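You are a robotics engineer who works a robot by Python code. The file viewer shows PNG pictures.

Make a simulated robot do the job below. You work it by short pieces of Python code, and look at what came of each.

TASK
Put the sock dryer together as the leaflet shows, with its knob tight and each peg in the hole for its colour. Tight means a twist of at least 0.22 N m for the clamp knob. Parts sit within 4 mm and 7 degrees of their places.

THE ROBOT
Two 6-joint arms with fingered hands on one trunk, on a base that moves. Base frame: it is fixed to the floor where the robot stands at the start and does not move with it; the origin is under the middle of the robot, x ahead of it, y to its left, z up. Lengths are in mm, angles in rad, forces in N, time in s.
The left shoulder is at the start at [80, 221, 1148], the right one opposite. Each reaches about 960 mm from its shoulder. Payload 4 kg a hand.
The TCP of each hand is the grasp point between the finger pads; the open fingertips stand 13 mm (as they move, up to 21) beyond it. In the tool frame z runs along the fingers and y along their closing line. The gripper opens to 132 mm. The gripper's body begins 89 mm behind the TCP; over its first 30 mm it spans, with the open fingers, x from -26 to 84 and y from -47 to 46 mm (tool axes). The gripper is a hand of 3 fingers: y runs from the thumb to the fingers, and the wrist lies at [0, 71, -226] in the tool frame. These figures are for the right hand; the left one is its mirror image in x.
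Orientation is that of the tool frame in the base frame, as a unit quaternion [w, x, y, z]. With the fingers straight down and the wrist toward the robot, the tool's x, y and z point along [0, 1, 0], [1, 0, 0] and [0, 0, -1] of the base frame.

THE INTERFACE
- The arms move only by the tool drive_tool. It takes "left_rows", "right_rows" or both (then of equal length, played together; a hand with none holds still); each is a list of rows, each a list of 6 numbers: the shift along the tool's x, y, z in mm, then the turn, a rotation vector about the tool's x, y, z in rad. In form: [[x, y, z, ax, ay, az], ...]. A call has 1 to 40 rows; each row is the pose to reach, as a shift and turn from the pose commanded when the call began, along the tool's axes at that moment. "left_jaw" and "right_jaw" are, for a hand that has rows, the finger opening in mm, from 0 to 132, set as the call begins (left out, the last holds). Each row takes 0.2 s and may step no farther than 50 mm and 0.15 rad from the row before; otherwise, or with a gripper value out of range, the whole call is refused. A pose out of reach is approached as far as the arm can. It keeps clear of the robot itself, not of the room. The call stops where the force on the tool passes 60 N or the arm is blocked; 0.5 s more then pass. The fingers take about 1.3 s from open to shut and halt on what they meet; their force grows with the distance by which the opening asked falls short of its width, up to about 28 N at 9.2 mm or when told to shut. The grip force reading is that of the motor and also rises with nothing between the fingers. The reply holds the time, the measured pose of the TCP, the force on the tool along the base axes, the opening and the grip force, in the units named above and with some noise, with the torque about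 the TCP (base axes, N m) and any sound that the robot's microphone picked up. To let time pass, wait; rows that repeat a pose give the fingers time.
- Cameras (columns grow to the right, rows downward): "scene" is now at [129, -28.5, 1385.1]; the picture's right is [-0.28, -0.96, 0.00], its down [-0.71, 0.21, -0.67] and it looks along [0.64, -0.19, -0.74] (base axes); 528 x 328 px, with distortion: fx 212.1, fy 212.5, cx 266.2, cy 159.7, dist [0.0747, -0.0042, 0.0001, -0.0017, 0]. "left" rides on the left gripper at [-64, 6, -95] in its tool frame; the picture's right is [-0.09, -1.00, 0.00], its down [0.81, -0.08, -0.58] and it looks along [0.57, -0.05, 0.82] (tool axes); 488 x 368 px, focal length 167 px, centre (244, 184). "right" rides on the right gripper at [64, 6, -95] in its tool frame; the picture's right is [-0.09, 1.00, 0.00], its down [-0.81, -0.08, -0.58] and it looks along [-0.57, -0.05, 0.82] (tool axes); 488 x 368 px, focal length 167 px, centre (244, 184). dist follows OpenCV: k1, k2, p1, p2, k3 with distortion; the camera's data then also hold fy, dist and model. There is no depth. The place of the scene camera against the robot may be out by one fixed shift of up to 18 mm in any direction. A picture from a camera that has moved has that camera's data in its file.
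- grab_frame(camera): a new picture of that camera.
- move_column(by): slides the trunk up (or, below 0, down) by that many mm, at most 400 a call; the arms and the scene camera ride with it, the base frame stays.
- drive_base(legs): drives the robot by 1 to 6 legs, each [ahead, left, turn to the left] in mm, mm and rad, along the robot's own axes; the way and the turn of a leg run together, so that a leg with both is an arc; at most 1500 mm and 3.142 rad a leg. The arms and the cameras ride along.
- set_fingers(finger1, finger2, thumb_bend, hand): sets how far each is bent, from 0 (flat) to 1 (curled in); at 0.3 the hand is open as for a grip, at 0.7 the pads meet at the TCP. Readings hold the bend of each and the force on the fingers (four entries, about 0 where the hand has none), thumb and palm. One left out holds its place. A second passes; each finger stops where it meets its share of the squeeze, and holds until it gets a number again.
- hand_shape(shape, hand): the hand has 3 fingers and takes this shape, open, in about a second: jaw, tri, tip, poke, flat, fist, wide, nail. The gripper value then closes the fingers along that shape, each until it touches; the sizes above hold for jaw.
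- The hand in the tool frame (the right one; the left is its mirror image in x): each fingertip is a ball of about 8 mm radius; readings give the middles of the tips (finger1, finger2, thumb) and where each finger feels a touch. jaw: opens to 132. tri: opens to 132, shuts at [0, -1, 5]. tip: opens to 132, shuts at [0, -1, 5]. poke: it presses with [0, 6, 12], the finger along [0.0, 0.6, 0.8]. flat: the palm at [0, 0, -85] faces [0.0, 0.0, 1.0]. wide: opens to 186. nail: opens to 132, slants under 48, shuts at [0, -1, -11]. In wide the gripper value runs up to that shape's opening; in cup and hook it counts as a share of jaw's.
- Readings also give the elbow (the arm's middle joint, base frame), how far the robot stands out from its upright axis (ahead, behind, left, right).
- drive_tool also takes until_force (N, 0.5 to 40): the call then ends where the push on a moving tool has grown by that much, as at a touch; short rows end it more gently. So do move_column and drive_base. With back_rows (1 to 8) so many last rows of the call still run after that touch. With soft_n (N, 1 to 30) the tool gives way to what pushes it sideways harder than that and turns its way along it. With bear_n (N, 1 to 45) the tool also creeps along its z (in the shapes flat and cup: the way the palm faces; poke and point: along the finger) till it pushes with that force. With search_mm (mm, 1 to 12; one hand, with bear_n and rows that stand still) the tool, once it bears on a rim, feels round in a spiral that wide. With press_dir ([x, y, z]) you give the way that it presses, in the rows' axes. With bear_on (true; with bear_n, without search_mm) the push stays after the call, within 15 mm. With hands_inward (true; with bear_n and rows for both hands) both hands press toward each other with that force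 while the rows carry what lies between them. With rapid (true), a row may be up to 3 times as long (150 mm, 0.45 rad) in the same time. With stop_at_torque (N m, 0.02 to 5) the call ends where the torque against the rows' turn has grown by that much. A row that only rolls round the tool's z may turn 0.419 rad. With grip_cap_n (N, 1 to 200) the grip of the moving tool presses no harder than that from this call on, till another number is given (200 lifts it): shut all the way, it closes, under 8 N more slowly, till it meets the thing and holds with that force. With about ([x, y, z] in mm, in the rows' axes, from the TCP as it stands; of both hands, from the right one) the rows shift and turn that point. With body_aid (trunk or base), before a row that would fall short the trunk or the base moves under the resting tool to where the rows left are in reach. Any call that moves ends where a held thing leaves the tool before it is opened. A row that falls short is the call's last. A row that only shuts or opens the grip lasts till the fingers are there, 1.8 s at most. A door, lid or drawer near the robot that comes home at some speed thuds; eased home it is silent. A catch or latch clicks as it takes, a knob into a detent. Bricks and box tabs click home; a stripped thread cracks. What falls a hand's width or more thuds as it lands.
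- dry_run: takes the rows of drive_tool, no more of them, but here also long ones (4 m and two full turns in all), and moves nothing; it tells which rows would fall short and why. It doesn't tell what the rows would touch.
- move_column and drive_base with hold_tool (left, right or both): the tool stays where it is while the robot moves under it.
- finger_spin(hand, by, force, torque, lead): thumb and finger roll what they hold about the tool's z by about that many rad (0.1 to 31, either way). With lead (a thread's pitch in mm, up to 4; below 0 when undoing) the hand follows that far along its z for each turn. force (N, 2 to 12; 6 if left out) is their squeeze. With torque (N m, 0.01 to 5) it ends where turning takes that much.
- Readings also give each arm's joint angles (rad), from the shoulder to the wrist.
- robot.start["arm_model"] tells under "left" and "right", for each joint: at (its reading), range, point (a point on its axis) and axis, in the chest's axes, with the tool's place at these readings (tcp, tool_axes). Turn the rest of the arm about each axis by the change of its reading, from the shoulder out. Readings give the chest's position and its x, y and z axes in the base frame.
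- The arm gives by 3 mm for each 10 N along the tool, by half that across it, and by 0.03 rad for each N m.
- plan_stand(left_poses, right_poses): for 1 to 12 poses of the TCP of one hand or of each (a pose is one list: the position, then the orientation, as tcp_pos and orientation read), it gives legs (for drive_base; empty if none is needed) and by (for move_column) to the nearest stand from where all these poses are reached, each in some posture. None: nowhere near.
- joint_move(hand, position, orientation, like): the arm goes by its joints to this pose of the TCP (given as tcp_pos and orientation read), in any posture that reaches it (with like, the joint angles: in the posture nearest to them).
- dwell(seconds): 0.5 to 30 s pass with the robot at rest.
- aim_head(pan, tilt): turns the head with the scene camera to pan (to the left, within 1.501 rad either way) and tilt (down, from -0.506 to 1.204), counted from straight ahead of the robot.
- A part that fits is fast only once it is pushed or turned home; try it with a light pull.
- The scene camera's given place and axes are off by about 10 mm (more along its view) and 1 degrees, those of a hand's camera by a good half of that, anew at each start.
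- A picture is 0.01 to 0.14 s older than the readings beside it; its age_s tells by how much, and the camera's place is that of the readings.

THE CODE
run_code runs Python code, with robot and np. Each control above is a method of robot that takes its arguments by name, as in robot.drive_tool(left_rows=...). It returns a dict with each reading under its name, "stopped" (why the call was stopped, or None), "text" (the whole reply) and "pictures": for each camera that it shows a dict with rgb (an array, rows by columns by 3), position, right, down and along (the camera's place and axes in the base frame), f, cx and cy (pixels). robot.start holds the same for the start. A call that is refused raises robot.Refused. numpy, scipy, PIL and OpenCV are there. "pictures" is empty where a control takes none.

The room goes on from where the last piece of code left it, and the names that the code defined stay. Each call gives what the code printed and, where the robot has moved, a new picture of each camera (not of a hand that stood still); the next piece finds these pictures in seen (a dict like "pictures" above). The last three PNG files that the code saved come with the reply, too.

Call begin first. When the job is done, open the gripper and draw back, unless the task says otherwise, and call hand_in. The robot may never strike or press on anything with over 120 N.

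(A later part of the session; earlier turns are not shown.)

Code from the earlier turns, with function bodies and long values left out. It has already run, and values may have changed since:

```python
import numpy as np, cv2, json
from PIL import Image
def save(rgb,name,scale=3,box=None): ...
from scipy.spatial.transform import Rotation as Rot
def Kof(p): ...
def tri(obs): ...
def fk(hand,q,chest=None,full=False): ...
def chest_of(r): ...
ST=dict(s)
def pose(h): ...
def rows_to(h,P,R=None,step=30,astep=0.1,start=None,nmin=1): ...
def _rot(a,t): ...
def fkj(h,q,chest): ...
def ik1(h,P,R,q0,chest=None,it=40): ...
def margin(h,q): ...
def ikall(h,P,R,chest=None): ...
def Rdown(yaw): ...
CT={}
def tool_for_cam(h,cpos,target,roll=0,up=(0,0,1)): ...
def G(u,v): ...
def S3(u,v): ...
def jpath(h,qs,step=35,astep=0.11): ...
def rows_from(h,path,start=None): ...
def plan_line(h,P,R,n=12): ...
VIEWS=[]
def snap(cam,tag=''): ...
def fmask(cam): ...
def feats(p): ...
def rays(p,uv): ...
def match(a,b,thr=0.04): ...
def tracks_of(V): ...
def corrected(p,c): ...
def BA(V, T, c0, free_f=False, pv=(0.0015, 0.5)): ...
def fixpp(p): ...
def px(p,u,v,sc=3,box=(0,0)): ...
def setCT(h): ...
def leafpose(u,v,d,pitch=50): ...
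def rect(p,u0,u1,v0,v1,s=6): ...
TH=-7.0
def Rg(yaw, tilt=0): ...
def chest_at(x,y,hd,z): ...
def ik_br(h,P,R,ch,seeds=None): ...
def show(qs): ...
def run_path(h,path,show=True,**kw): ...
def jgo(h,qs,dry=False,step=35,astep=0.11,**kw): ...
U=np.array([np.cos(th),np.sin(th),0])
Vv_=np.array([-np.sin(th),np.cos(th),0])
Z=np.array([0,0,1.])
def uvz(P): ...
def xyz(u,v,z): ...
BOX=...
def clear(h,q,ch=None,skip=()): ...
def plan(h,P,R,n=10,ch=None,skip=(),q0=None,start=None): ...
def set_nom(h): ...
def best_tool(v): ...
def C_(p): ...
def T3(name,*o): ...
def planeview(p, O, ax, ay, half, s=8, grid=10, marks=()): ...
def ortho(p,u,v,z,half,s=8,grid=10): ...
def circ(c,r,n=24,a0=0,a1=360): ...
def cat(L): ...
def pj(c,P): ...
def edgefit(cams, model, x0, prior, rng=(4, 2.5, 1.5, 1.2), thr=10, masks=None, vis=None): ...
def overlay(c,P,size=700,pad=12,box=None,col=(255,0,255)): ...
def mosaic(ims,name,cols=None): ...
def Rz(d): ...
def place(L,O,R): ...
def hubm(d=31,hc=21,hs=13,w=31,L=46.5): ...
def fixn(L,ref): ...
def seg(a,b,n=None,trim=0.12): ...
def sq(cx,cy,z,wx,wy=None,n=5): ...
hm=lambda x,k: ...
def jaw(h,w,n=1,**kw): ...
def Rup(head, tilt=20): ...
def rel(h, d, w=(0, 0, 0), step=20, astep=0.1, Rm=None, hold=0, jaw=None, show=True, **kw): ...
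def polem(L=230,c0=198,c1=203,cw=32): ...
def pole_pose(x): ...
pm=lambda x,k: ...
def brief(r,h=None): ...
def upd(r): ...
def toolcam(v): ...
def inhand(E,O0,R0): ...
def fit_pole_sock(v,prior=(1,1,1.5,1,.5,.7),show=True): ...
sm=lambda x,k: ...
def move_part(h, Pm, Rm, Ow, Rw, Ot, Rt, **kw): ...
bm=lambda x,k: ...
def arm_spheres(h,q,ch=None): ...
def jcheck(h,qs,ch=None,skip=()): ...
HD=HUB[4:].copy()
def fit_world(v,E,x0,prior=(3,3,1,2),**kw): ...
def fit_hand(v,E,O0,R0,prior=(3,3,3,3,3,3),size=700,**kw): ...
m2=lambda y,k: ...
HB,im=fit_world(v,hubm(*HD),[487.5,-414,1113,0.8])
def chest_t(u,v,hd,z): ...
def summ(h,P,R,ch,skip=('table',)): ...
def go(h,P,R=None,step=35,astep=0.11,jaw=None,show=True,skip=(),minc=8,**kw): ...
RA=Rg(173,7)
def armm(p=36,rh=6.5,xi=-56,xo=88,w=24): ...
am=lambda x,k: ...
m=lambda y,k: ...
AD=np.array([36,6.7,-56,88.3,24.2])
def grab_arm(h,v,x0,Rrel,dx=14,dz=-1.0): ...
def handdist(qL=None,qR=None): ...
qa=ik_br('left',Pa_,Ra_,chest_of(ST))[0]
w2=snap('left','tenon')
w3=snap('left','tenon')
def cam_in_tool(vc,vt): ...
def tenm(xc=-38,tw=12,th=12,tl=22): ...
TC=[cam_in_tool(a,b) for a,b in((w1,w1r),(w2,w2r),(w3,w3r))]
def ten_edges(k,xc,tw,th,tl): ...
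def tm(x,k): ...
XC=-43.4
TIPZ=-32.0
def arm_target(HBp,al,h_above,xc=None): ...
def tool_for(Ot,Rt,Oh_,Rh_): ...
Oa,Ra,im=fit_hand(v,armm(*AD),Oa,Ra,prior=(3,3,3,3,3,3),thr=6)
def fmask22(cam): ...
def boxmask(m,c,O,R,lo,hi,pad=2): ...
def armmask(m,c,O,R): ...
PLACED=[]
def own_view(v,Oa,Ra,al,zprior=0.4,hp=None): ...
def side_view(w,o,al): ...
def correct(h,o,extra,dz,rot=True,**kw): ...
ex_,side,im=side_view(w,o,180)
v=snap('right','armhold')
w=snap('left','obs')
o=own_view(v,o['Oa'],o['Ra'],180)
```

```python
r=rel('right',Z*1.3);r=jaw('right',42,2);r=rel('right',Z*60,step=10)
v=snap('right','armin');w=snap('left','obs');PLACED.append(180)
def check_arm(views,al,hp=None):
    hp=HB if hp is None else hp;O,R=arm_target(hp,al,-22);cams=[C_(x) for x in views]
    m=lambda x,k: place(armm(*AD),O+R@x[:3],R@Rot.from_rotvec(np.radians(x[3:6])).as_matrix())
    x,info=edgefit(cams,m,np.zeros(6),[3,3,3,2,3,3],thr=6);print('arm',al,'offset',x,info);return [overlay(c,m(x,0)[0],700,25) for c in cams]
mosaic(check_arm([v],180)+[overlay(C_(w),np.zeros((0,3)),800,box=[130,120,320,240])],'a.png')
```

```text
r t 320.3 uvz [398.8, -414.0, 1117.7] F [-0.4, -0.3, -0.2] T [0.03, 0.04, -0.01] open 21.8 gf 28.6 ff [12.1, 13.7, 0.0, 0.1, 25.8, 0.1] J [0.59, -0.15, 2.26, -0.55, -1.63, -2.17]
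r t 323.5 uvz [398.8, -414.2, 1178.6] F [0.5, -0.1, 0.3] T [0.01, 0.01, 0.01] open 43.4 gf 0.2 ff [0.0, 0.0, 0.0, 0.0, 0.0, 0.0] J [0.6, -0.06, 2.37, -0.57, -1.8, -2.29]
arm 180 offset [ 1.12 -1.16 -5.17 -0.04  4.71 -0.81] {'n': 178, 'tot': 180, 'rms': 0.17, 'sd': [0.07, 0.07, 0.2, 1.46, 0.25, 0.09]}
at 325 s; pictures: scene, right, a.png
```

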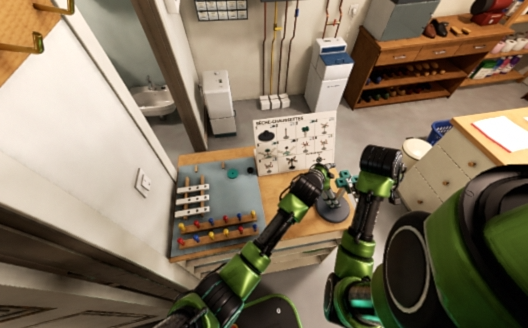

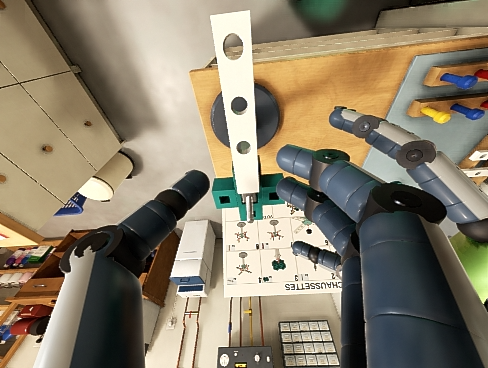

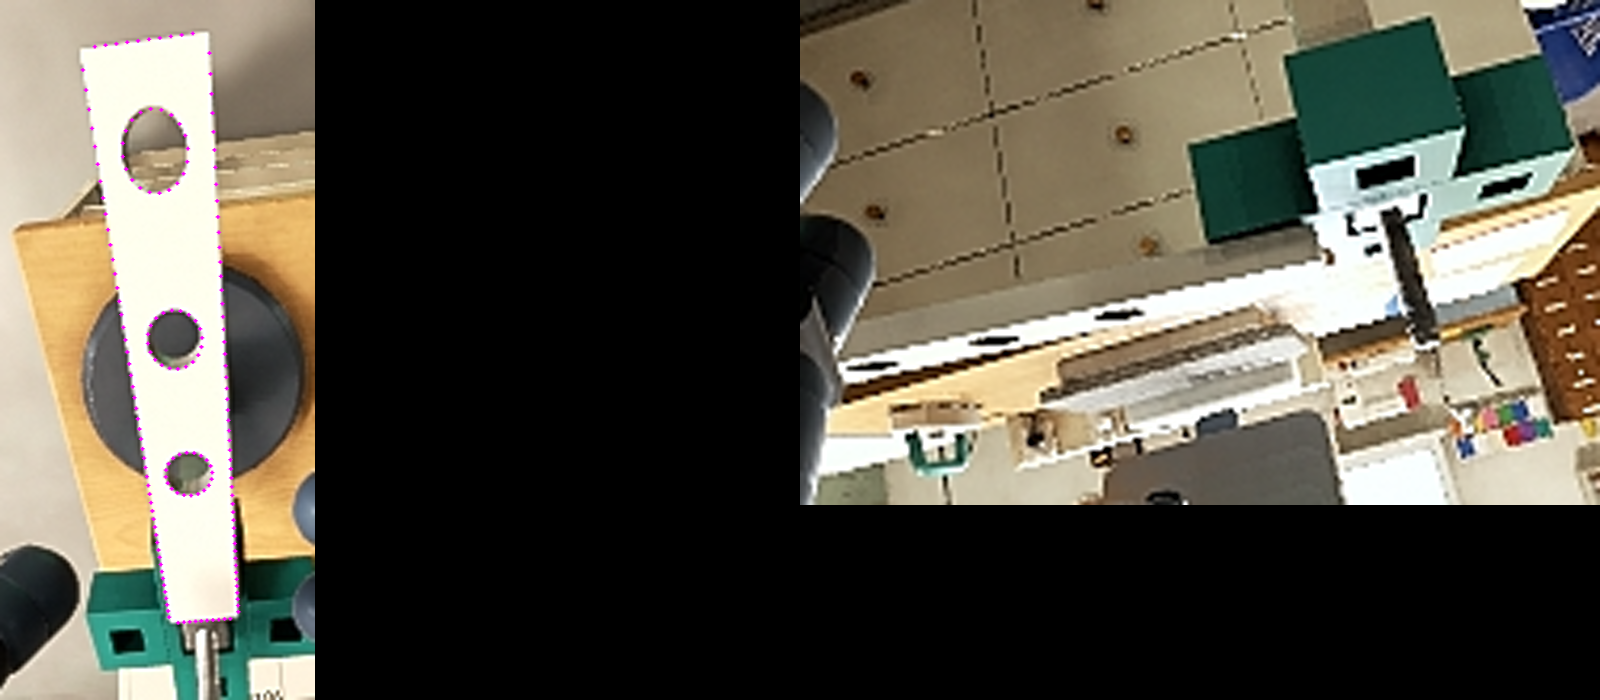

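```python
PL_=PLACED[:];PLACED.clear()
vs_=[q for q in VIEWS if q['tag']=='armhold'][-4:]
for q in vs_:
    for zp in(0.4,3):
        oo=own_view(q,Oa,Ra,180,zprior=zp)
    print()
PLACED.extend(PL_)
```

```text
inhand [-13.68   0.11  -0.54] [ 0.54 -0.06 -0.01] {'n': 175, 'tot': 180, 'rms': 0.19, 'sd': [0.03, 0.05, 0.09, 0.91, 0.12, 0.12]}
hub [ 486.8  -413.8  1112.96    0.57] {'n': 56, 'tot': 196, 'rms': 0.18, 'sd': [0.49, 0.17, 0.32, 0.36]}
tip-hole (out,side,up) [0.15 0.49 8.64] rot [0.62 0.09 0.6 ]
inhand [-13.68   0.11  -0.54] [ 0.54 -0.06 -0.01] {'n': 175, 'tot': 180, 'rms': 0.19, 'sd': [0.03, 0.05, 0.09, 0.91, 0.12, 0.12]}
hub [ 486.41 -413.81 1113.27    0.59] {'n': 56, 'tot': 196, 'rms': 0.17, 'sd': [0.74, 0.17, 0.51, 0.36]}
tip-hole (out,side,up) [-0.24  0.47  8.34] rot [0.62 0.09 0.58]

inhand [-13.67   0.11  -0.56] [ 0.58 -0.06 -0.01] {'n': 172, 'tot': 180, 'rms': 0.19, 'sd': [0.03, 0.05, 0.09, 0.94, 0.13, 0.13]}
hub [ 485.2  -413.75 1112.57    0.71] {'n': 67, 'tot': 196, 'rms': 0.17, 'sd': [0.54, 0.19, 0.35, 0.31]}
tip-hole (out,side,up) [-2.91  0.23  1.52] rot [ 0.13  0.09 -0.08]
inhand [-13.67   0.11  -0.56] [ 0.58 -0.06 -0.01] {'n': 172, 'tot': 180, 'rms': 0.19, 'sd': [0.03, 0.05, 0.09, 0.94, 0.13, 0.13]}
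hub [ 486.45 -414.01 1111.71    0.63] {'n': 68, 'tot': 196, 'rms': 0.16, 'sd': [0.69, 0.17, 0.45, 0.31]}
tip-hole (out,side,up) [-1.67 -0.    2.38] rot [0.13 0.09 0.01]

inhand [-13.69   0.11  -0.58] [ 0.36 -0.12  0.08] {'n': 172, 'tot': 180, 'rms': 0.18, 'sd': [0.03, 0.05, 0.09, 0.93, 0.12, 0.13]}
hub [ 486.01 -413.26 1112.66    0.5 ] {'n': 87, 'tot': 196, 'rms': 0.17, 'sd': [0.43, 0.12, 0.25, 0.26]}
tip-hole (out,side,up) [-1.84 -0.62 -6.94] rot [-0.11  0.2   0.05]
inhand [-13.69   0.11  -0.58] [ 0.36 -0.12  0.08] {'n': 172, 'tot': 180, 'rms': 0.18, 'sd': [0.03, 0.05, 0.09, 0.93, 0.12, 0.13]}
hub [ 486.31 -413.28 1112.48    0.51] {'n': 87, 'tot': 196, 'rms': 0.17, 'sd': [0.52, 0.12, 0.31, 0.26]}
tip-hole (out,side,up) [-1.54 -0.65 -6.76] rot [-0.11  0.2   0.03]

inhand [-13.53   0.13  -0.99] [ 0.11 -1.6   0.18] {'n': 174, 'tot': 180, 'rms': 0.19, 'sd': [0.04, 0.05, 0.09, 0.91, 0.12, 0.11]}
hub [ 486.31 -413.44 1112.63    0.13] {'n': 117, 'tot': 196, 'rms': 0.22, 'sd': [0.45, 0.1, 0.21, 0.24]}
tip-hole (out,side,up) [ -2.44  -0.48 -23.36] rot [-0.35  1.71  0.39]
inhand [-13.53   0.13  -0.99] [ 0.11 -1.6   0.18] {'n': 174, 'tot': 180, 'rms': 0.19, 'sd': [0.04, 0.05, 0.09, 0.91, 0.12, 0.11]}
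hub [ 486.76 -413.39 1112.4     0.1 ] {'n': 117, 'tot': 196, 'rms': 0.21, 'sd': [0.5, 0.09, 0.24, 0.24]}
tip-hole (out,side,up) [ -1.99  -0.42 -23.14] rot [-0.35  1.71  0.42]
at 325 s; pictures: none, as the robot has not moved
```

```python
XC=-42.0
BOX['arm180']=([322,-430,1098],[470,-397,1126])
go('left',xyz(510,-200,1175),show=False)
way=[qa,[-0.3,-0.45,2.35,0.1,-1.3,-0.3],[-0.15,-0.95,2.35,0.1,-1.1,0.1]]
print(jcheck('left',way),min(handdist(q) for q in jpath('left',way)[1]));jgo('left',way)
go('right',xyz(500,-220,1210),Rg(105,7),show=False)
go('right',xyz(590,-50,1205),Rg(150),show=False)
go('right',xyz(670,130,1110),RA,show=False)
r=upd(robot.move_column(by=-100));r=upd(robot.move_column(by=-190,hold_tool='right'));brief(r);print(r['chest position'])
print(plan('right',xyz(682.5,228,950),RA))
go('right',xyz(682.5,228,950),RA,jaw=38)
v=snap('right','arm3');save(v['rgb'],'a.png',2)
```

```text
{'pegs': (101, 'tip'), 'wall': (62, 'wrist')} (155, 'tip', 'knuckle')
n 34 min [ 276. -248. 1052.] max [ 516.  183. 1174.] end [ 276.  183. 1052.]
l t 334.7 uvz [250.5, 213.4, 1051.0] F [0.3, 0.0, 0.7] T [0.01, -0.01, 0.0] open 131.8 gf 0.0 ff [0.1, 0.0, 0.0, 0.1, 0.0, 0.0] J [-0.25, -0.95, 2.35, 0.06, -1.08, 0.21]
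l t 346.8 uvz [251.6, 214.7, 760.3] F [-0.8, 0.4, 0.0] T [0.03, -0.02, -0.01] open 131.8 gf 0.0 ff [0.0, 0.1, 0.0, 0.0, 0.0, 0.0] J [-0.25, -0.95, 2.33, 0.06, -1.07, 0.22]
r t 346.8 uvz [671.7, 130.5, 1010.2] F [-0.3, 0.6, -0.2] T [0.0, -0.01, -0.02] open 43.4 gf 0.0 ff [0.0, 0.0, 0.1, 0.0, 0.0, 0.0] J [-0.44, 0.78, 1.47, -0.27, -1.57, -2.63]
[3.3, 0.9, 1293.2]
(True, 0.39, [-0.56, 0.89, 0.0, 1.04, -0.35, -1.32, -2.44], {'table': (64, 'tip'), 'pegs': (58, 'elbow'), 'wall': (61, 'palm'), 'switch': (49, 'wrist')})
r t 348.2 uvz [681.9, 227.6, 950.8] F [0.2, 0.3, -0.1] T [0.04, 0.01, 0.02] open 38.3 gf 0.1 ff [0.0, 0.0, 0.0, 0.0, 0.0, 0.0] J [-0.56, 0.89, 1.05, -0.35, -1.32, -2.44]
at 349 s; pictures: scene, right, left, a.png
```

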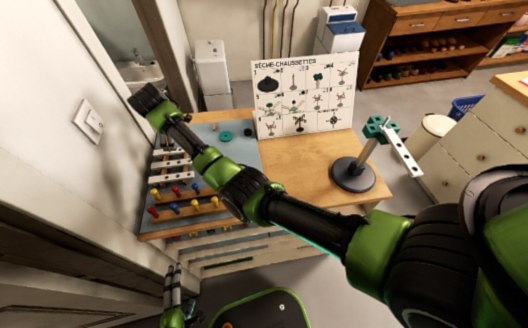

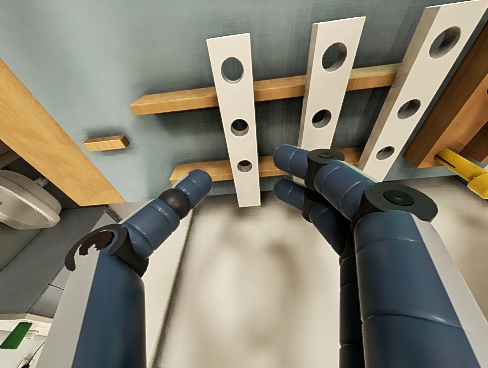

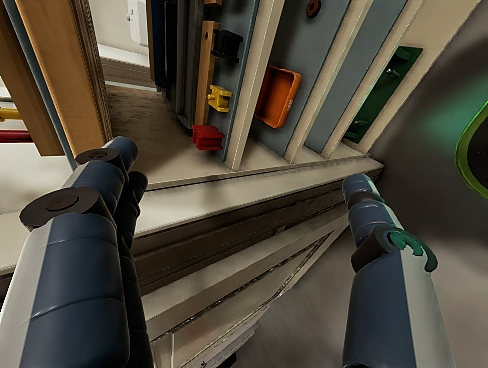

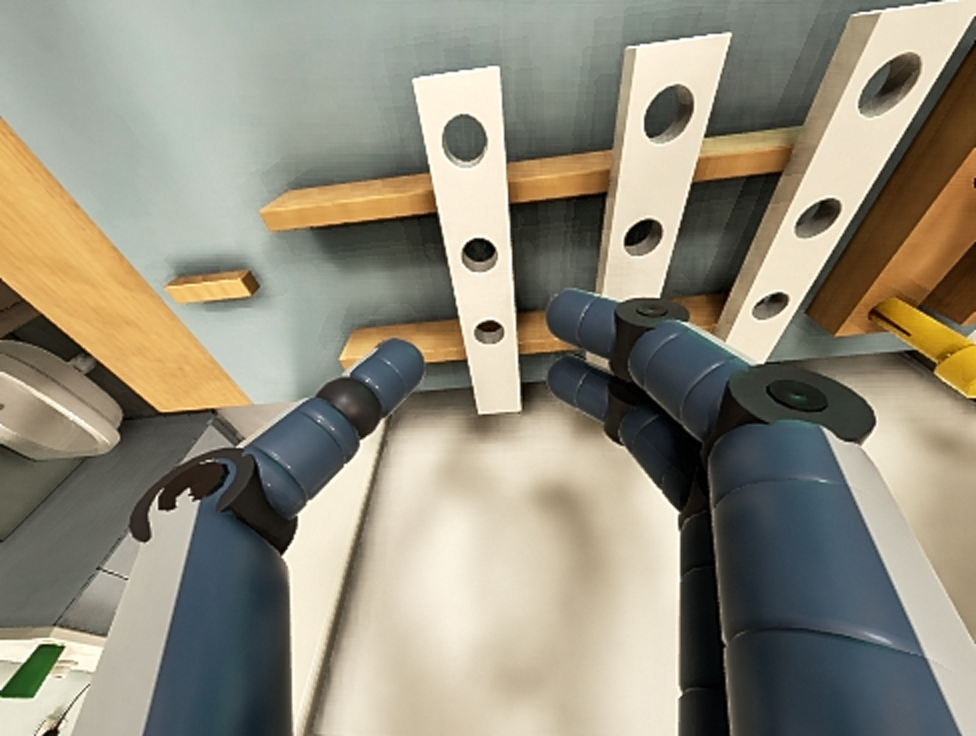

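```python
xx,r,Oa,Ra=grab_arm('right',v,[682.5,249,905,-90],RA)
v=snap('right','arm3');O1,R1,im=fit_hand(v,armm(*AD),Oa,Ra);print(Oa)
assert not r['stopped'] and np.abs(O1-Oa).max()<1.5
r=jaw('right',0,3);brief(r,'right');print(ST.get('right_touch'))
r=rel('right',Z*10,step=3);r=rel('right',Z*45,step=12)
v=snap('right','armhold');Oa,Ra,im=fit_hand(v,armm(*AD),O1,R1,prior=(3,3,3,6,3,3));print(ST.get('right_touch'))
mosaic([im],'a.png')
```

```text
[682.55 249.55 904.9  -89.93] {'n': 180, 'tot': 180, 'rms': 0.15, 'sd': [0.06, 0.07, 0.18, 0.06]}
d [  0.28   6.92 -47.12] rot [-0.04  0.1   0.13]
r t 350.6 uvz [683.3, 234.1, 922.7] F [-0.6, -0.5, 0.6] T [0.03, 0.01, 0.01] open 38.3 gf 0.1 ff [0.1, 0.1, 0.1, 0.0, 0.0, 0.0] J [-0.56, 0.89, 0.98, -0.36, -1.25, -2.4]
r t 352.2 uvz [681.3, 233.7, 904.4] F [0.4, 0.4, 0.8] T [0.01, 0.0, 0.04] open 38.3 gf 0.0 ff [0.0, 0.1, 0.0, 0.0, 0.0, 0.1] J [-0.57, 0.87, 0.95, -0.37, -1.21, -2.38]
inhand [-14.7   -0.06   1.81] [ 0.56 -0.27 -0.24] {'n': 176, 'tot': 180, 'rms': 0.15, 'sd': [0.03, 0.05, 0.09, 0.95, 0.12, 0.12]}
[-14.02   0.     0.71]
r t 354.4 uvz [681.6, 233.8, 904.5] F [0.4, 0.0, 0.5] T [-0.01, 0.0, -0.03] open 20.6 gf 27.9 ff [15.6, 13.1, 0.1, 0.1, 28.5, 0.0] J [-0.57, 0.88, 0.94, -0.37, -1.21, -2.38]
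[[10.9, 12.5, 4.3], [-12.3, 12.3, 5.0], [-0.2, -12.9, 2.5]]
r t 355.7 uvz [681.2, 235.5, 914.1] F [0.2, -0.4, -0.3] T [-0.01, -0.03, 0.02] open 20.9 gf 27.9 ff [15.4, 13.2, 0.0, 0.1, 28.5, 0.0] J [-0.57, 0.88, 0.96, -0.37, -1.23, -2.39]
r t 356.9 uvz [681.9, 234.6, 958.7] F [-0.2, -1.3, 0.4] T [-0.01, -0.03, -0.03] open 20.9 gf 28.0 ff [15.1, 12.9, 0.1, 0.1, 28.0, 0.0] J [-0.57, 0.92, 1.03, -0.36, -1.33, -2.43]
inhand [-14.69   0.7    0.59] [ 2.42 -0.33 -1.2 ] {'n': 167, 'tot': 180, 'rms': 0.17, 'sd': [0.04, 0.06, 0.09, 1.16, 0.12, 0.14]}
[[11.2, 11.9, 4.0], [-11.8, 12.1, 4.5], [0.0, -11.6, 2.8]]
at 357 s; pictures: scene, right, a.png
```

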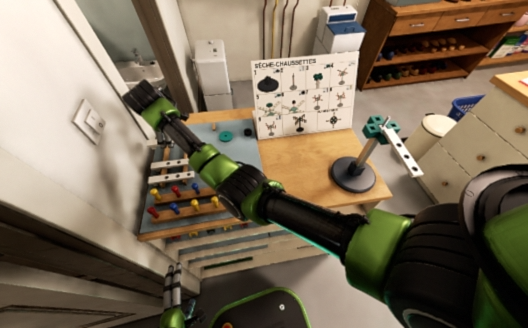

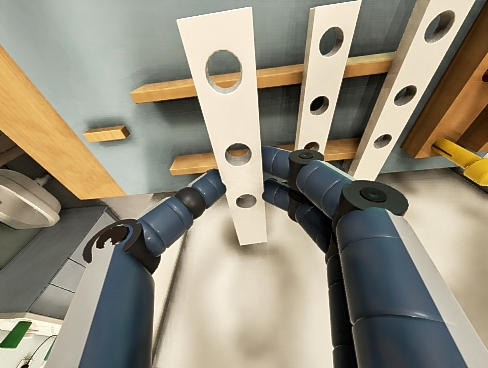

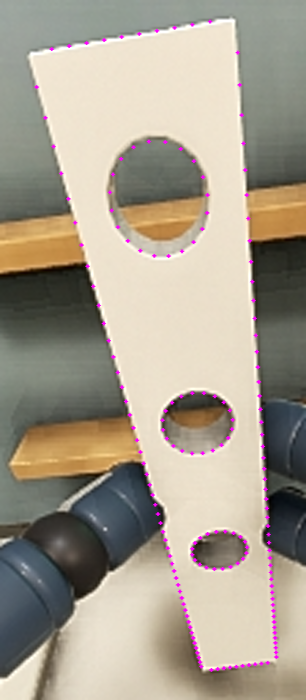

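```python
go('right',xyz(660,120,1020),RA,step=25,show=False)
r=upd(robot.move_column(by=290));brief(r,'right')
P,R=tool_for(*arm_target(HB,270,80),Oa,Ra);qt=[q for q in ik_br('right',P,R,chest_of(ST)) if q[6]>0][0];print(qt)
way=[[-0.05,0.55,1.75,0,-1.7,-2.6],[0.15,0.55,1.75,0,-1.7,2.5],qt]
print(jcheck('right',way));jgo('right',way,step=30,astep=0.1)
v=snap('right','armhold');Oa,Ra,im=fit_hand(v,armm(*AD),Oa,Ra,prior=(3,3,3,4,3,3),thr=6);print(ST.get('right_touch'))
```

```text
r t 363.4 uvz [660.2, 119.8, 1308.8] F [0.4, -0.5, -0.6] T [-0.02, 0.01, -0.01] open 20.5 gf 28.2 ff [13.4, 12.6, 0.0, 0.0, 25.9, 0.0] J [-0.44, 0.76, 1.53, -0.26, -1.63, -2.64]
[ 0.9   0.38  0.    1.93  0.52 -1.84  2.68]
{'pole': (89, 'tip'), 'stud': (75, 'tip'), 'arm180': (90, 'elbow')}
n 67 min [ 424. -557. 1224.] max [ 787.   10. 1351.] end [ 424. -557. 1224.]
r t 379.8 uvz [489.4, -504.2, 1220.5] F [0.2, 0.6, -0.2] T [-0.02, 0.02, -0.02] open 20.5 gf 28.2 ff [13.4, 12.9, 0.0, 0.0, 26.3, 0.0] J [0.9, 0.38, 1.93, 0.53, -1.83, 2.67]
inhand [-14.47  -0.61   0.65] [-2.09 -0.94  0.25] {'n': 179, 'tot': 180, 'rms': 0.18, 'sd': [0.04, 0.05, 0.1, 0.96, 0.12, 0.12]}
[[10.4, 11.0, 5.1], [-12.5, 10.5, 3.7], [-0.5, -12.4, 4.1]]
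at 380 s; pictures: scene, right, left
```

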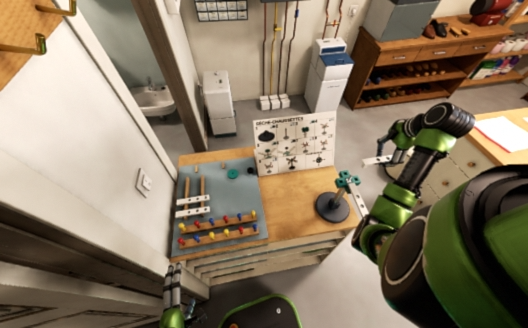

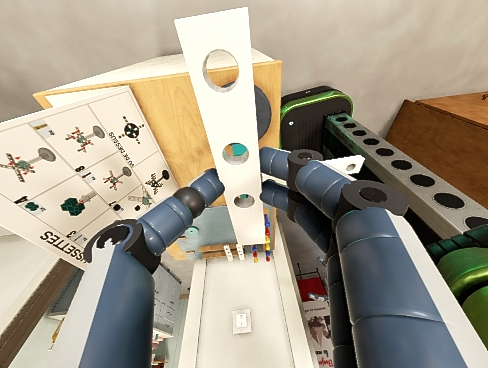

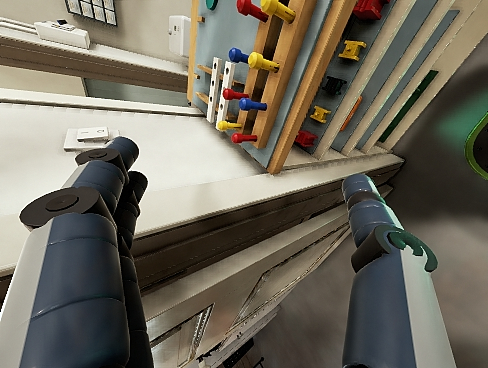

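```python
def cam_at(h,P,R):
    o,Rc=CT[h];Rc=R@Rc;return dict(position=P+R@o,right=Rc[:,0],down=Rc[:,1],along=Rc[:,2],f=167.2,cx=243.5,cy=183.5)
def vis_frac(h,P,R,Oa,Ra):
    c=cam_at(h,P,R);mk=armmask(fmask22(h),c,P+R@Oa,R@Ra)
    for a in PLACED: armmask(mk,c,*arm_target(HB,a,-22))
    uv=pj(c,place(hubm(*HD),xyz(*HB[:3]),Rz(TH+HB[3]))[0]).round().astype(int);ok=(uv[:,0]>3)&(uv[:,0]<484)&(uv[:,1]>3)&(uv[:,1]<364)
    return round(float((mk[uv[:,1].clip(0,367),uv[:,0].clip(0,487)]>0)[ok].sum()/len(uv)),2)
P,R=tool_for(*arm_target(HB,270,50),Oa,Ra)
for du in(-100,-70,70,100):
    print(du,[(dv,vis_frac('right',P+U*du+Vv_*dv,R,Oa,Ra)) for dv in(0,40,70,100)])
print([ (h_,vis_frac('right',*tool_for(*arm_target(HB,270,h_),Oa,Ra),Oa,Ra)) for h_ in(2,5,10)])
```

```text
-100 [(0, 0.4), (40, 0.63), (70, 0.76), (100, 0.79)]
-70 [(0, 0.25), (40, 0.52), (70, 0.68), (100, 0.78)]
70 [(0, 0.0), (40, 0.23), (70, 0.48), (100, 0.77)]
100 [(0, 0.06), (40, 0.28), (70, 0.59), (100, 0.8)]
[(2, 0.2), (5, 0.19), (10, 0.17)]
at 380 s; pictures: none, as the robot has not moved
```

```python
def hub_pose(x): return xyz(*x[:3]),Rot.from_rotvec(np.radians(x[4])*U+np.radians(x[5])*Vv_).as_matrix()@Rz(TH+x[3])
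def arm_target(hp,al,h_above,xc=None):
    O,R=hub_pose(np.r_[hp,0,0][:6]);Rt=R@Rz(al);return O+Rt@[31-(xc or XC),0,-TIPZ+h_above],Rt
def hub_fit(v,hp,prior,held=None,rng=(4,2.5,1.5,1.2)):
    c=C_(v);mk=fmask22(v['cam'])
    if held is not None:
        Pm,Rm=best_tool(v);armmask(mk,c,Pm+Rm@held[0],Rm@held[1])
    for a in PLACED: armmask(mk,c,*arm_target(hp,a,-22));armmask(mk,c,*arm_target(hp,a,-25))
    boxmask(mk,c,xyz(*hp[:3]),np.eye(3),(-4,-4,0),(4,4,35))
    m=lambda x,k: place(hubm(*HD),*hub_pose(x))
    x,info=edgefit([c],m,np.r_[hp,0,0][:6],prior,rng=rng,masks=[mk]);print('hub',x,info)
    P=m(x,0)[0];uv=pj(c,P).round().astype(int);P=P[mk[uv[:,1].clip(0,367),uv[:,0].clip(0,487)]>0]
    return x,overlay(c,P,700,15)
go('right',P-U*60+Vv_*90+Z*10,R)
v=snap('right','hubview');HB,im=hub_fit(v,HB,[4,4,2,2,2,2],(Oa,Ra));mosaic([im],'a.png')
```

```text
r t 382.0 uvz [427.1, -407.9, 1204.5] F [0.5, 0.3, -0.8] T [0.0, 0.01, -0.01] open 20.5 gf 28.4 ff [13.5, 13.0, 0.0, 0.0, 26.2, 0.0] J [0.84, 0.09, 2.29, 0.5, -1.84, 2.74]
hub [ 485.17 -413.64 1111.98    0.02   -0.18   -2.46] {'n': 134, 'tot': 196, 'rms': 0.19, 'sd': [0.29, 0.18, 0.71, 0.23, 0.66, 0.52]}
at 383 s; pictures: scene, right, a.png
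```

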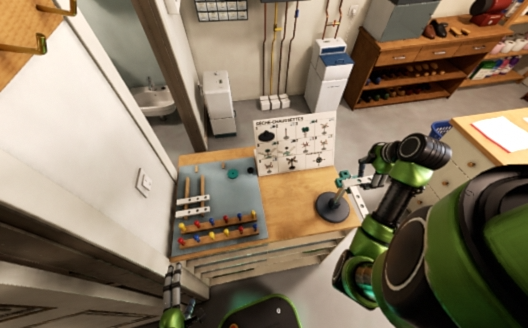

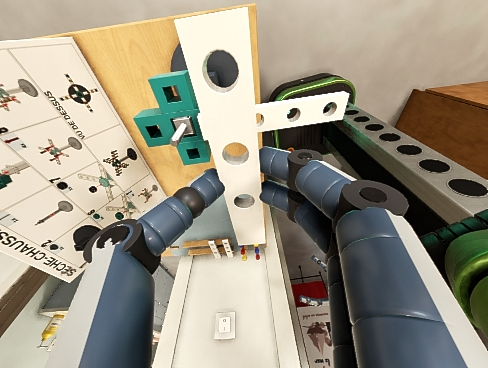

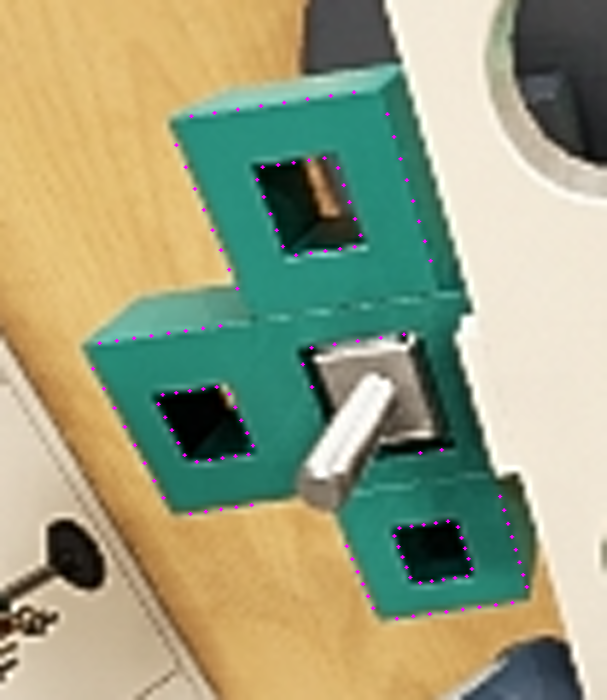

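```python
def own_view(v,Oa,Ra,al,hp=None,prior=(3,3,2,.7,.4,.4)):
    Oa,Ra,im=fit_hand(v,armm(*AD),Oa,Ra,prior=(2,2,2,1,2,2),thr=6,rng=(3,2,1.2))
    Pm,Rm=best_tool(v);Ow,Rw=Pm+Rm@Oa,Rm@Ra
    x,im=hub_fit(v,HB if hp is None else hp,prior,(Oa,Ra),rng=(3,2,1.2))
    O,Rhb=hub_pose(x);tip=Ow+Rw@[XC,0,TIPZ];Rt=Rhb@Rz(al);e=Rt.T@(tip-O)-[31,0,0]
    print('tip-hole (out,side,up)',e,'rot',np.degrees(Rot.from_matrix(Rt.T@Rw).as_rotvec()))
    return dict(Oa=Oa,Ra=Ra,Pm=Pm,Rm=Rm,Ow=Ow,Rw=Rw,hub=x,e=e,Rt=Rt,im=im)
Oa,Ra,im=fit_hand(v,armm(*AD),Oa,Ra,prior=(2,2,2,2,2,2),thr=6)
HB[5]=-2.2
P,R=tool_for(*arm_target(HB,270,55),Oa,Ra);go('right',P,R,step=20)
v=snap('right','armhold');Pm,Rm=best_tool(v)
r=move_part('right',Pm,Rm,Pm+Rm@Oa,Rm@Ra,*arm_target(HB,270,5),step=8,until_force=2.5)
v=snap('right','armhold');o=own_view(v,Oa,Ra,270);mosaic([o['im']],'a.png')
```

```text
inhand [-14.51  -0.68   0.72] [-0.1   0.03  0.02] {'n': 171, 'tot': 180, 'rms': 0.18, 'sd': [0.04, 0.05, 0.1, 0.98, 0.13, 0.11]}
r t 384.9 uvz [481.3, -502.7, 1198.8] F [0.5, -0.2, 0.1] T [-0.01, 0.05, 0.02] open 20.5 gf 28.1 ff [13.4, 12.9, 0.0, 0.0, 26.3, 0.1] J [0.93, 0.29, 1.98, 0.56, -1.73, 2.63]
r t 387.9 uvz [483.9, -501.1, 1149.0] F [0.1, -0.4, 0.2] T [-0.03, 0.0, 0.04] open 21.3 gf 29.1 ff [14.6, 13.4, 0.0, 0.1, 28.1, 0.1] J [0.92, 0.22, 1.91, 0.54, -1.61, 2.56]
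inhand [-14.47  -0.11   0.44] [ 0.44 -0.3   0.02] {'n': 176, 'tot': 180, 'rms': 0.17, 'sd': [0.04, 0.05, 0.09, 0.7, 0.12, 0.08]}
hub [ 485.7  -414.51 1112.83   -0.09   -0.1    -2.23] {'n': 41, 'tot': 196, 'rms': 0.15, 'sd': [0.5, 1.49, 1.12, 0.63, 0.37, 0.39]}
tip-hole (out,side,up) [-0.31 -0.22  5.11] rot [ 0.49 -0.07 -0.04]
at 388 s; pictures: scene, right, a.png
```

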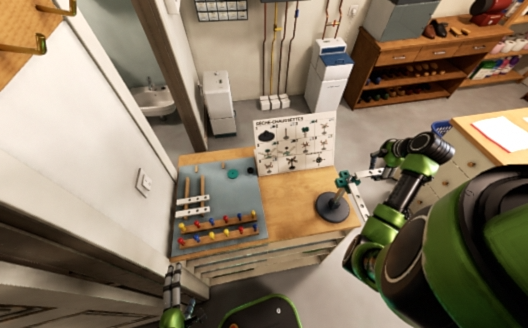

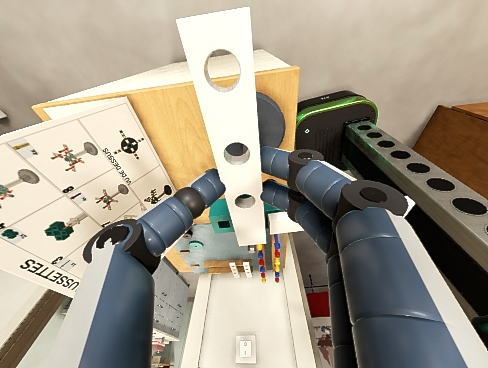

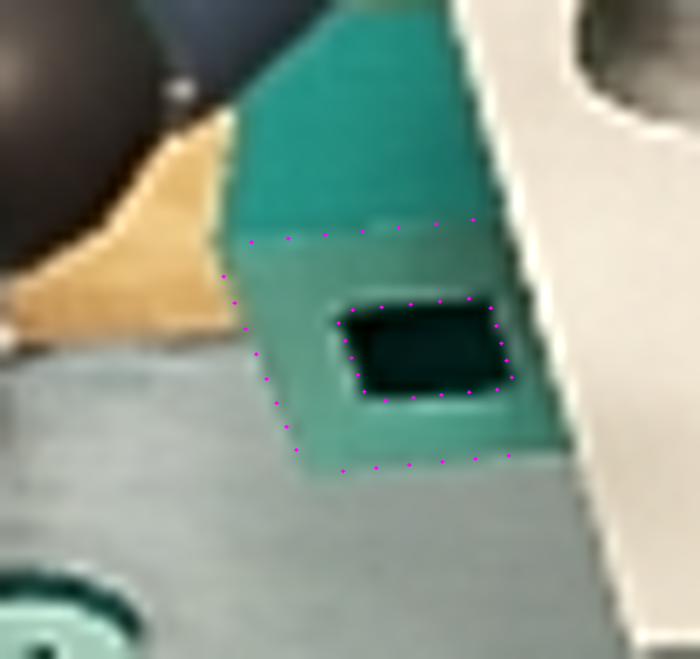

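```python
r=correct('right',o,np.zeros(3),-3,rot=False)
r=rel('right',Z*-4.2,step=1,until_force=2)
v=snap('right','armhold');print(ST['right_mean force']);o=own_view(v,o['Oa'],o['Ra'],270);mosaic([o['im']],'a.png')
```

```text
r t 389.0 uvz [484.6, -502.1, 1146.0] F [0.3, 1.2, -0.1] T [0.01, -0.01, 0.01] open 21.3 gf 27.2 ff [14.6, 13.5, 0.1, 0.0, 28.0, 0.0] J [0.92, 0.22, 1.9, 0.54, -1.6, 2.56]
r t 390.2 uvz [483.8, -502.3, 1142.5] F [0.6, -0.2, -0.3] T [-0.01, 0.02, 0.01] open 21.3 gf 28.0 ff [14.6, 13.5, 0.1, 0.0, 28.1, 0.1] J [0.92, 0.22, 1.9, 0.54, -1.59, 2.55]
[0.43, -0.26, -0.56]
inhand [-14.47  -0.09   0.41] [ 0.21 -0.05 -0.01] {'n': 175, 'tot': 180, 'rms': 0.17, 'sd': [0.04, 0.05, 0.09, 0.71, 0.12, 0.08]}
hub [ 485.65 -415.17 1113.57    0.14   -0.09   -2.3 ] {'n': 46, 'tot': 196, 'rms': 0.14, 'sd': [0.43, 1.28, 0.87, 0.55, 0.34, 0.35]}
tip-hole (out,side,up) [ 0.03 -0.31 -2.58] rot [ 0.76 -0.1  -0.34]
at 391 s; pictures: scene, right, a.png
```

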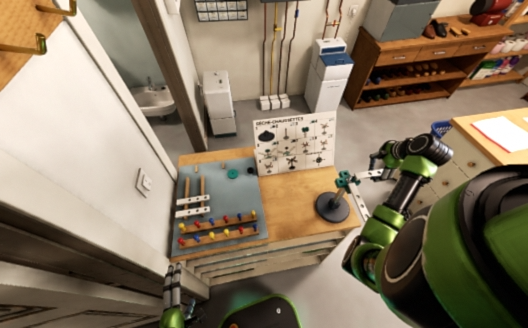

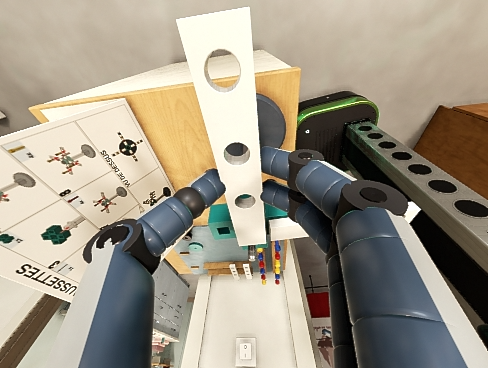

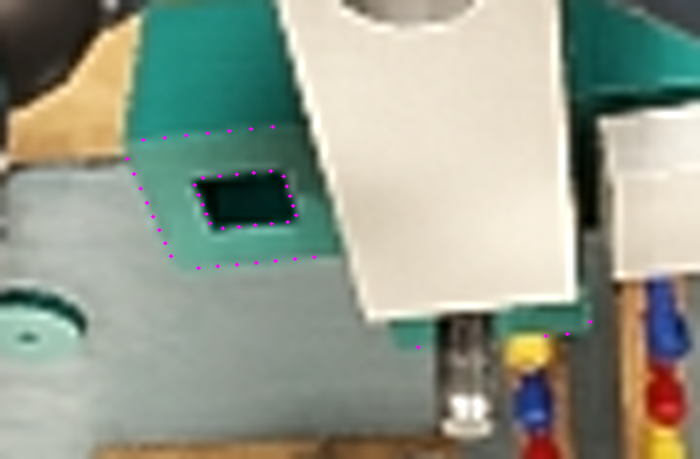

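```python
dn=-o['Rt'][:,2]
r=rel('right',dn*4,step=1,until_force=2)
v=snap('right','armhold');print(ST['right_mean force']);R_before=o['Ra'];o=own_view(v,o['Oa'],o['Ra'],270)
piv=np.degrees(Rot.from_matrix(o['Ra']@R_before.T).as_rotvec());print('pivot',piv)
if abs(piv[1])<0.6:
    r=rel('right',dn*(22.5+o['e'][2]),step=1.5,until_force=2.5)
    v=snap('right','armhold');print(ST['right_mean force']);o=own_view(v,o['Oa'],o['Ra'],270)
mosaic([o['im']],'a.png')
```

```text
r t 391.8 uvz [483.8, -502.9, 1137.8] F [0.0, -0.5, -0.2] T [0.03, -0.04, 0.01] open 21.1 gf 27.8 ff [14.5, 13.5, 0.0, 0.0, 28.0, 0.0] J [0.92, 0.22, 1.88, 0.54, -1.58, 2.54]
[0.03, -0.23, -0.36]
inhand [-14.49  -0.15   0.5 ] [-0.08  0.08 -0.09] {'n': 177, 'tot': 180, 'rms': 0.17, 'sd': [0.03, 0.05, 0.09, 0.69, 0.11, 0.08]}
hub [ 485.07 -416.16 1113.64    0.27   -0.1    -2.19] {'n': 50, 'tot': 196, 'rms': 0.12, 'sd': [0.35, 0.98, 0.71, 0.45, 0.34, 0.35]}
tip-hole (out,side,up) [-0.56  0.35 -6.91] rot [ 0.72 -0.17 -0.41]
pivot [-0.08  0.08 -0.09]
r t 395.0 uvz [483.3, -501.8, 1122.0] F [0.9, 0.7, 0.2] T [0.0, -0.03, -0.01] open 21.1 gf 27.9 ff [14.4, 13.2, 0.1, 0.1, 27.6, 0.1] J [0.92, 0.2, 1.86, 0.54, -1.54, 2.52]
[-0.15, 0.07, 0.25]
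inhand [-14.46  -0.16   0.46] [-0.04 -0.12  0.05] {'n': 175, 'tot': 180, 'rms': 0.17, 'sd': [0.04, 0.05, 0.09, 0.7, 0.12, 0.08]}
hub [ 484.38 -415.14 1113.39    0.3    -0.19   -2.31] {'n': 74, 'tot': 196, 'rms': 0.18, 'sd': [0.16, 0.67, 0.39, 0.26, 0.29, 0.32]}
tip-hole (out,side,up) [ -0.61   0.3  -22.98] rot [ 0.57 -0.   -0.46]
at 396 s; pictures: scene, right, a.png
```

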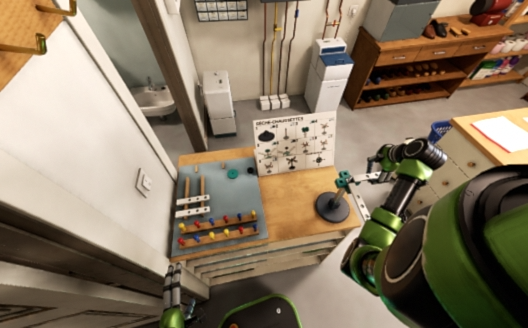

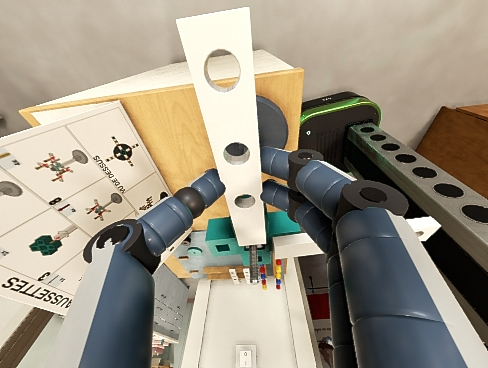

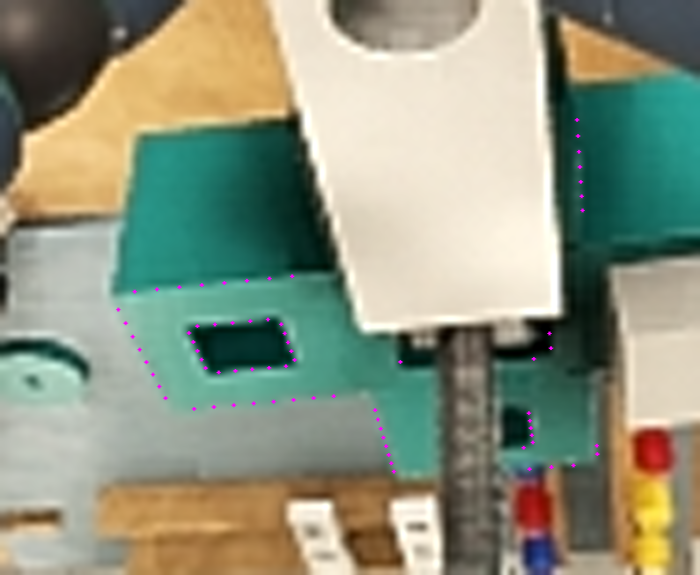

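```python
r=jaw('right',42,2);r=rel('right',Z*65,step=10);PLACED.append(270)
BOX['arm270']=([470,-580,1098],[504,-430,1126])
P,R=pose('right');go('right',P+Vv_*60+Z*10,R)
v=snap('right','armin');HB,im=hub_fit(v,HB,[3,3,1,1,2,2])
mosaic([im]+check_arm([v],270)+check_arm([v],180),'a.png')
```

```text
r t 398.9 uvz [484.3, -501.9, 1187.9] F [-0.1, -0.1, -0.7] T [0.04, 0.03, 0.0] open 42.4 gf 0.1 ff [0.0, 0.1, 0.1, 0.0, 0.0, 0.0] J [0.92, 0.28, 1.96, 0.54, -1.7, 2.62]
r t 399.9 uvz [485.0, -442.9, 1198.0] F [0.5, 0.9, -0.1] T [0.02, 0.01, 0.0] open 42.4 gf 0.2 ff [0.0, 0.0, 0.1, 0.1, 0.0, 0.1] J [0.82, 0.2, 2.1, 0.49, -1.72, 2.72]
hub [ 484.8  -416.84 1112.92    0.37    2.71   -2.77] {'n': 88, 'tot': 196, 'rms': 0.21, 'sd': [0.15, 0.42, 0.7, 0.28, 0.65, 0.84]}
arm 270 offset [ 2.66 -0.41 -0.6   0.15  3.   -0.19] {'n': 105, 'tot': 180, 'rms': 0.17, 'sd': [0.13, 0.06, 0.49, 1.79, 0.81, 0.12]}
arm 180 offset [ 1.61  0.65  0.43  1.14  1.92 -0.12] {'n': 160, 'tot': 180, 'rms': 0.19, 'sd': [0.27, 0.36, 0.68, 0.69, 0.33, 0.21]}
at 400 s; pictures: scene, right
```

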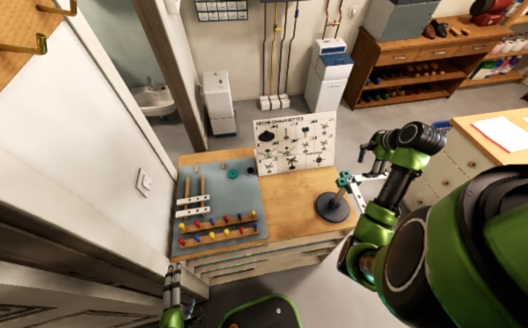

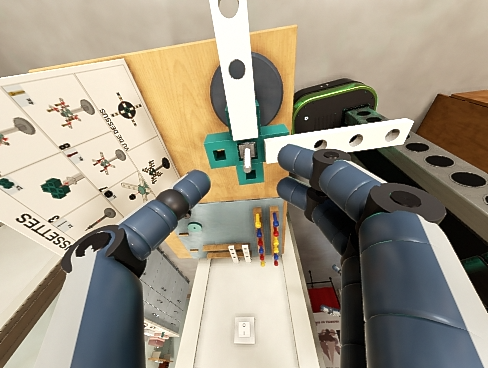

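```python
c=TC[1];c['rgb']=w2['rgb']
im=planeview(c,np.array([0,0,-50.]),np.array([0,1.,0]),np.array([0,0,-1.]),(100,80),5)
c=TC[2];c['rgb']=w3['rgb']
im2=planeview(c,np.array([0,50,-50.]),np.array([1.,0,0]),np.array([0,0,-1.]),(70,80),5)
mosaic([im,im2],'a.png');Image.fromarray(np.hstack([im,im2])).save('a.png')
def Rg2(yaw,tilt,rho): return Rg(yaw,tilt)@_rot(np.array([1.,0,0]),np.radians(-rho))
RB=Rg2(TH,-7,8);print(uvz(RB.T))
_o=ST['left_opening'];ST['left_opening']=36
for u0,v0 in((0,-150),(0,-200),(30,-200),(0,-250)):
  for z in(1585,1530):
    ch=chest_t(u0,v0,0,z);print(u0,v0,z,[show(ik_br('left',xyz(u,240,zz),RB,ch)) for u in(562.6,622.3) for zz in(904,960)])
  ch=chest_t(u0,v0,0,1585)
  for al in(0,90):
    d=np.array([np.cos(np.radians(al)),np.sin(np.radians(al))])*84
    print('   ',al,[show(ik_br('left',xyz(487+d[0],-413.5+d[1],z),Rg2(TH+al+90,-7,8),ch)) for z in(1200,1123)])
ST['left_opening']=_o
```

```text
[[-0.    0.99  0.12]
 [ 0.99 -0.02  0.14]
 [ 0.14  0.12 -0.98]]
0 -150 1585 [[[0.26, 0.57, 0.65, -0.24, -1.73, -0.2]], [[0.26, 0.48, 0.97, -0.26, -1.96, -0.26]], [], [[0.24, 0.79, 0.42, -0.23, -1.73, -0.18]]]
0 -150 1530 [[[0.26, 0.48, 0.97, -0.26, -1.96, -0.26]], [], [[0.24, 0.79, 0.41, -0.23, -1.72, -0.18]], [[0.24, 0.67, 0.82, -0.25, -2.0, -0.25]]]
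    0 [[[-0.71, 1.03, 0.66, 0.5, -1.41, 2.31]], []]
    90 [[[-0.79, 0.51, 1.63, -0.31, -1.65, -2.42]], [[-0.79, 0.44, 1.52, -0.31, -1.47, -2.36]]]
0 -200 1585 [[[0.35, 0.67, 0.46, -0.28, -1.63, -0.26]], [[0.35, 0.54, 0.87, -0.3, -1.9, -0.34]], [], []]
0 -200 1530 [[[0.35, 0.54, 0.87, -0.3, -1.9, -0.34]], [], [], [[0.32, 0.73, 0.69, -0.28, -1.92, -0.31]]]
    0 [[[-0.65, 0.88, 0.95, 0.51, -1.56, 2.32]], [[-0.65, 0.87, 0.76, 0.52, -1.38, 2.22]]]
    90 [[[-0.72, 0.43, 1.77, -0.27, -1.69, -2.49]], [[-0.72, 0.35, 1.65, -0.27, -1.5, -2.44]]]
30 -200 1585 [[[0.37, 0.5, 0.76, -0.3, -1.75, -0.32]], [[0.37, 0.43, 1.05, -0.32, -1.96, -0.38]], [], [[0.33, 0.67, 0.64, -0.28, -1.81, -0.29]]]
30 -200 1530 [[[0.37, 0.43, 1.04, -0.32, -1.96, -0.38]], [], [[0.33, 0.68, 0.63, -0.28, -1.8, -0.29]], []]
    0 [[[-0.68, 0.8, 1.11, 0.5, -1.62, 2.38]], [[-0.68, 0.76, 0.96, 0.5, -1.45, 2.29]]]
    90 [[[-0.76, 0.38, 1.85, -0.3, -1.73, -2.47]], [[-0.76, 0.29, 1.74, -0.29, -1.53, -2.41]]]
0 -250 1585 [[], [[0.43, 0.62, 0.72, -0.33, -1.82, -0.4]], [], []]
0 -250 1530 [[[0.43, 0.63, 0.72, -0.33, -1.81, -0.4]], [], [], [[0.39, 0.86, 0.46, -0.31, -1.8, -0.35]]]
    0 [[[-0.59, 0.78, 1.15, 0.53, -1.67, 2.32]], [[-0.59, 0.74, 0.99, 0.52, -1.51, 2.22]]]
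    90 [[[-0.63, 0.36, 1.88, -0.23, -1.71, -2.57]], [[-0.63, 0.27, 1.77, -0.23, -1.52, -2.52]]]
at 400 s; pictures: a.png
```

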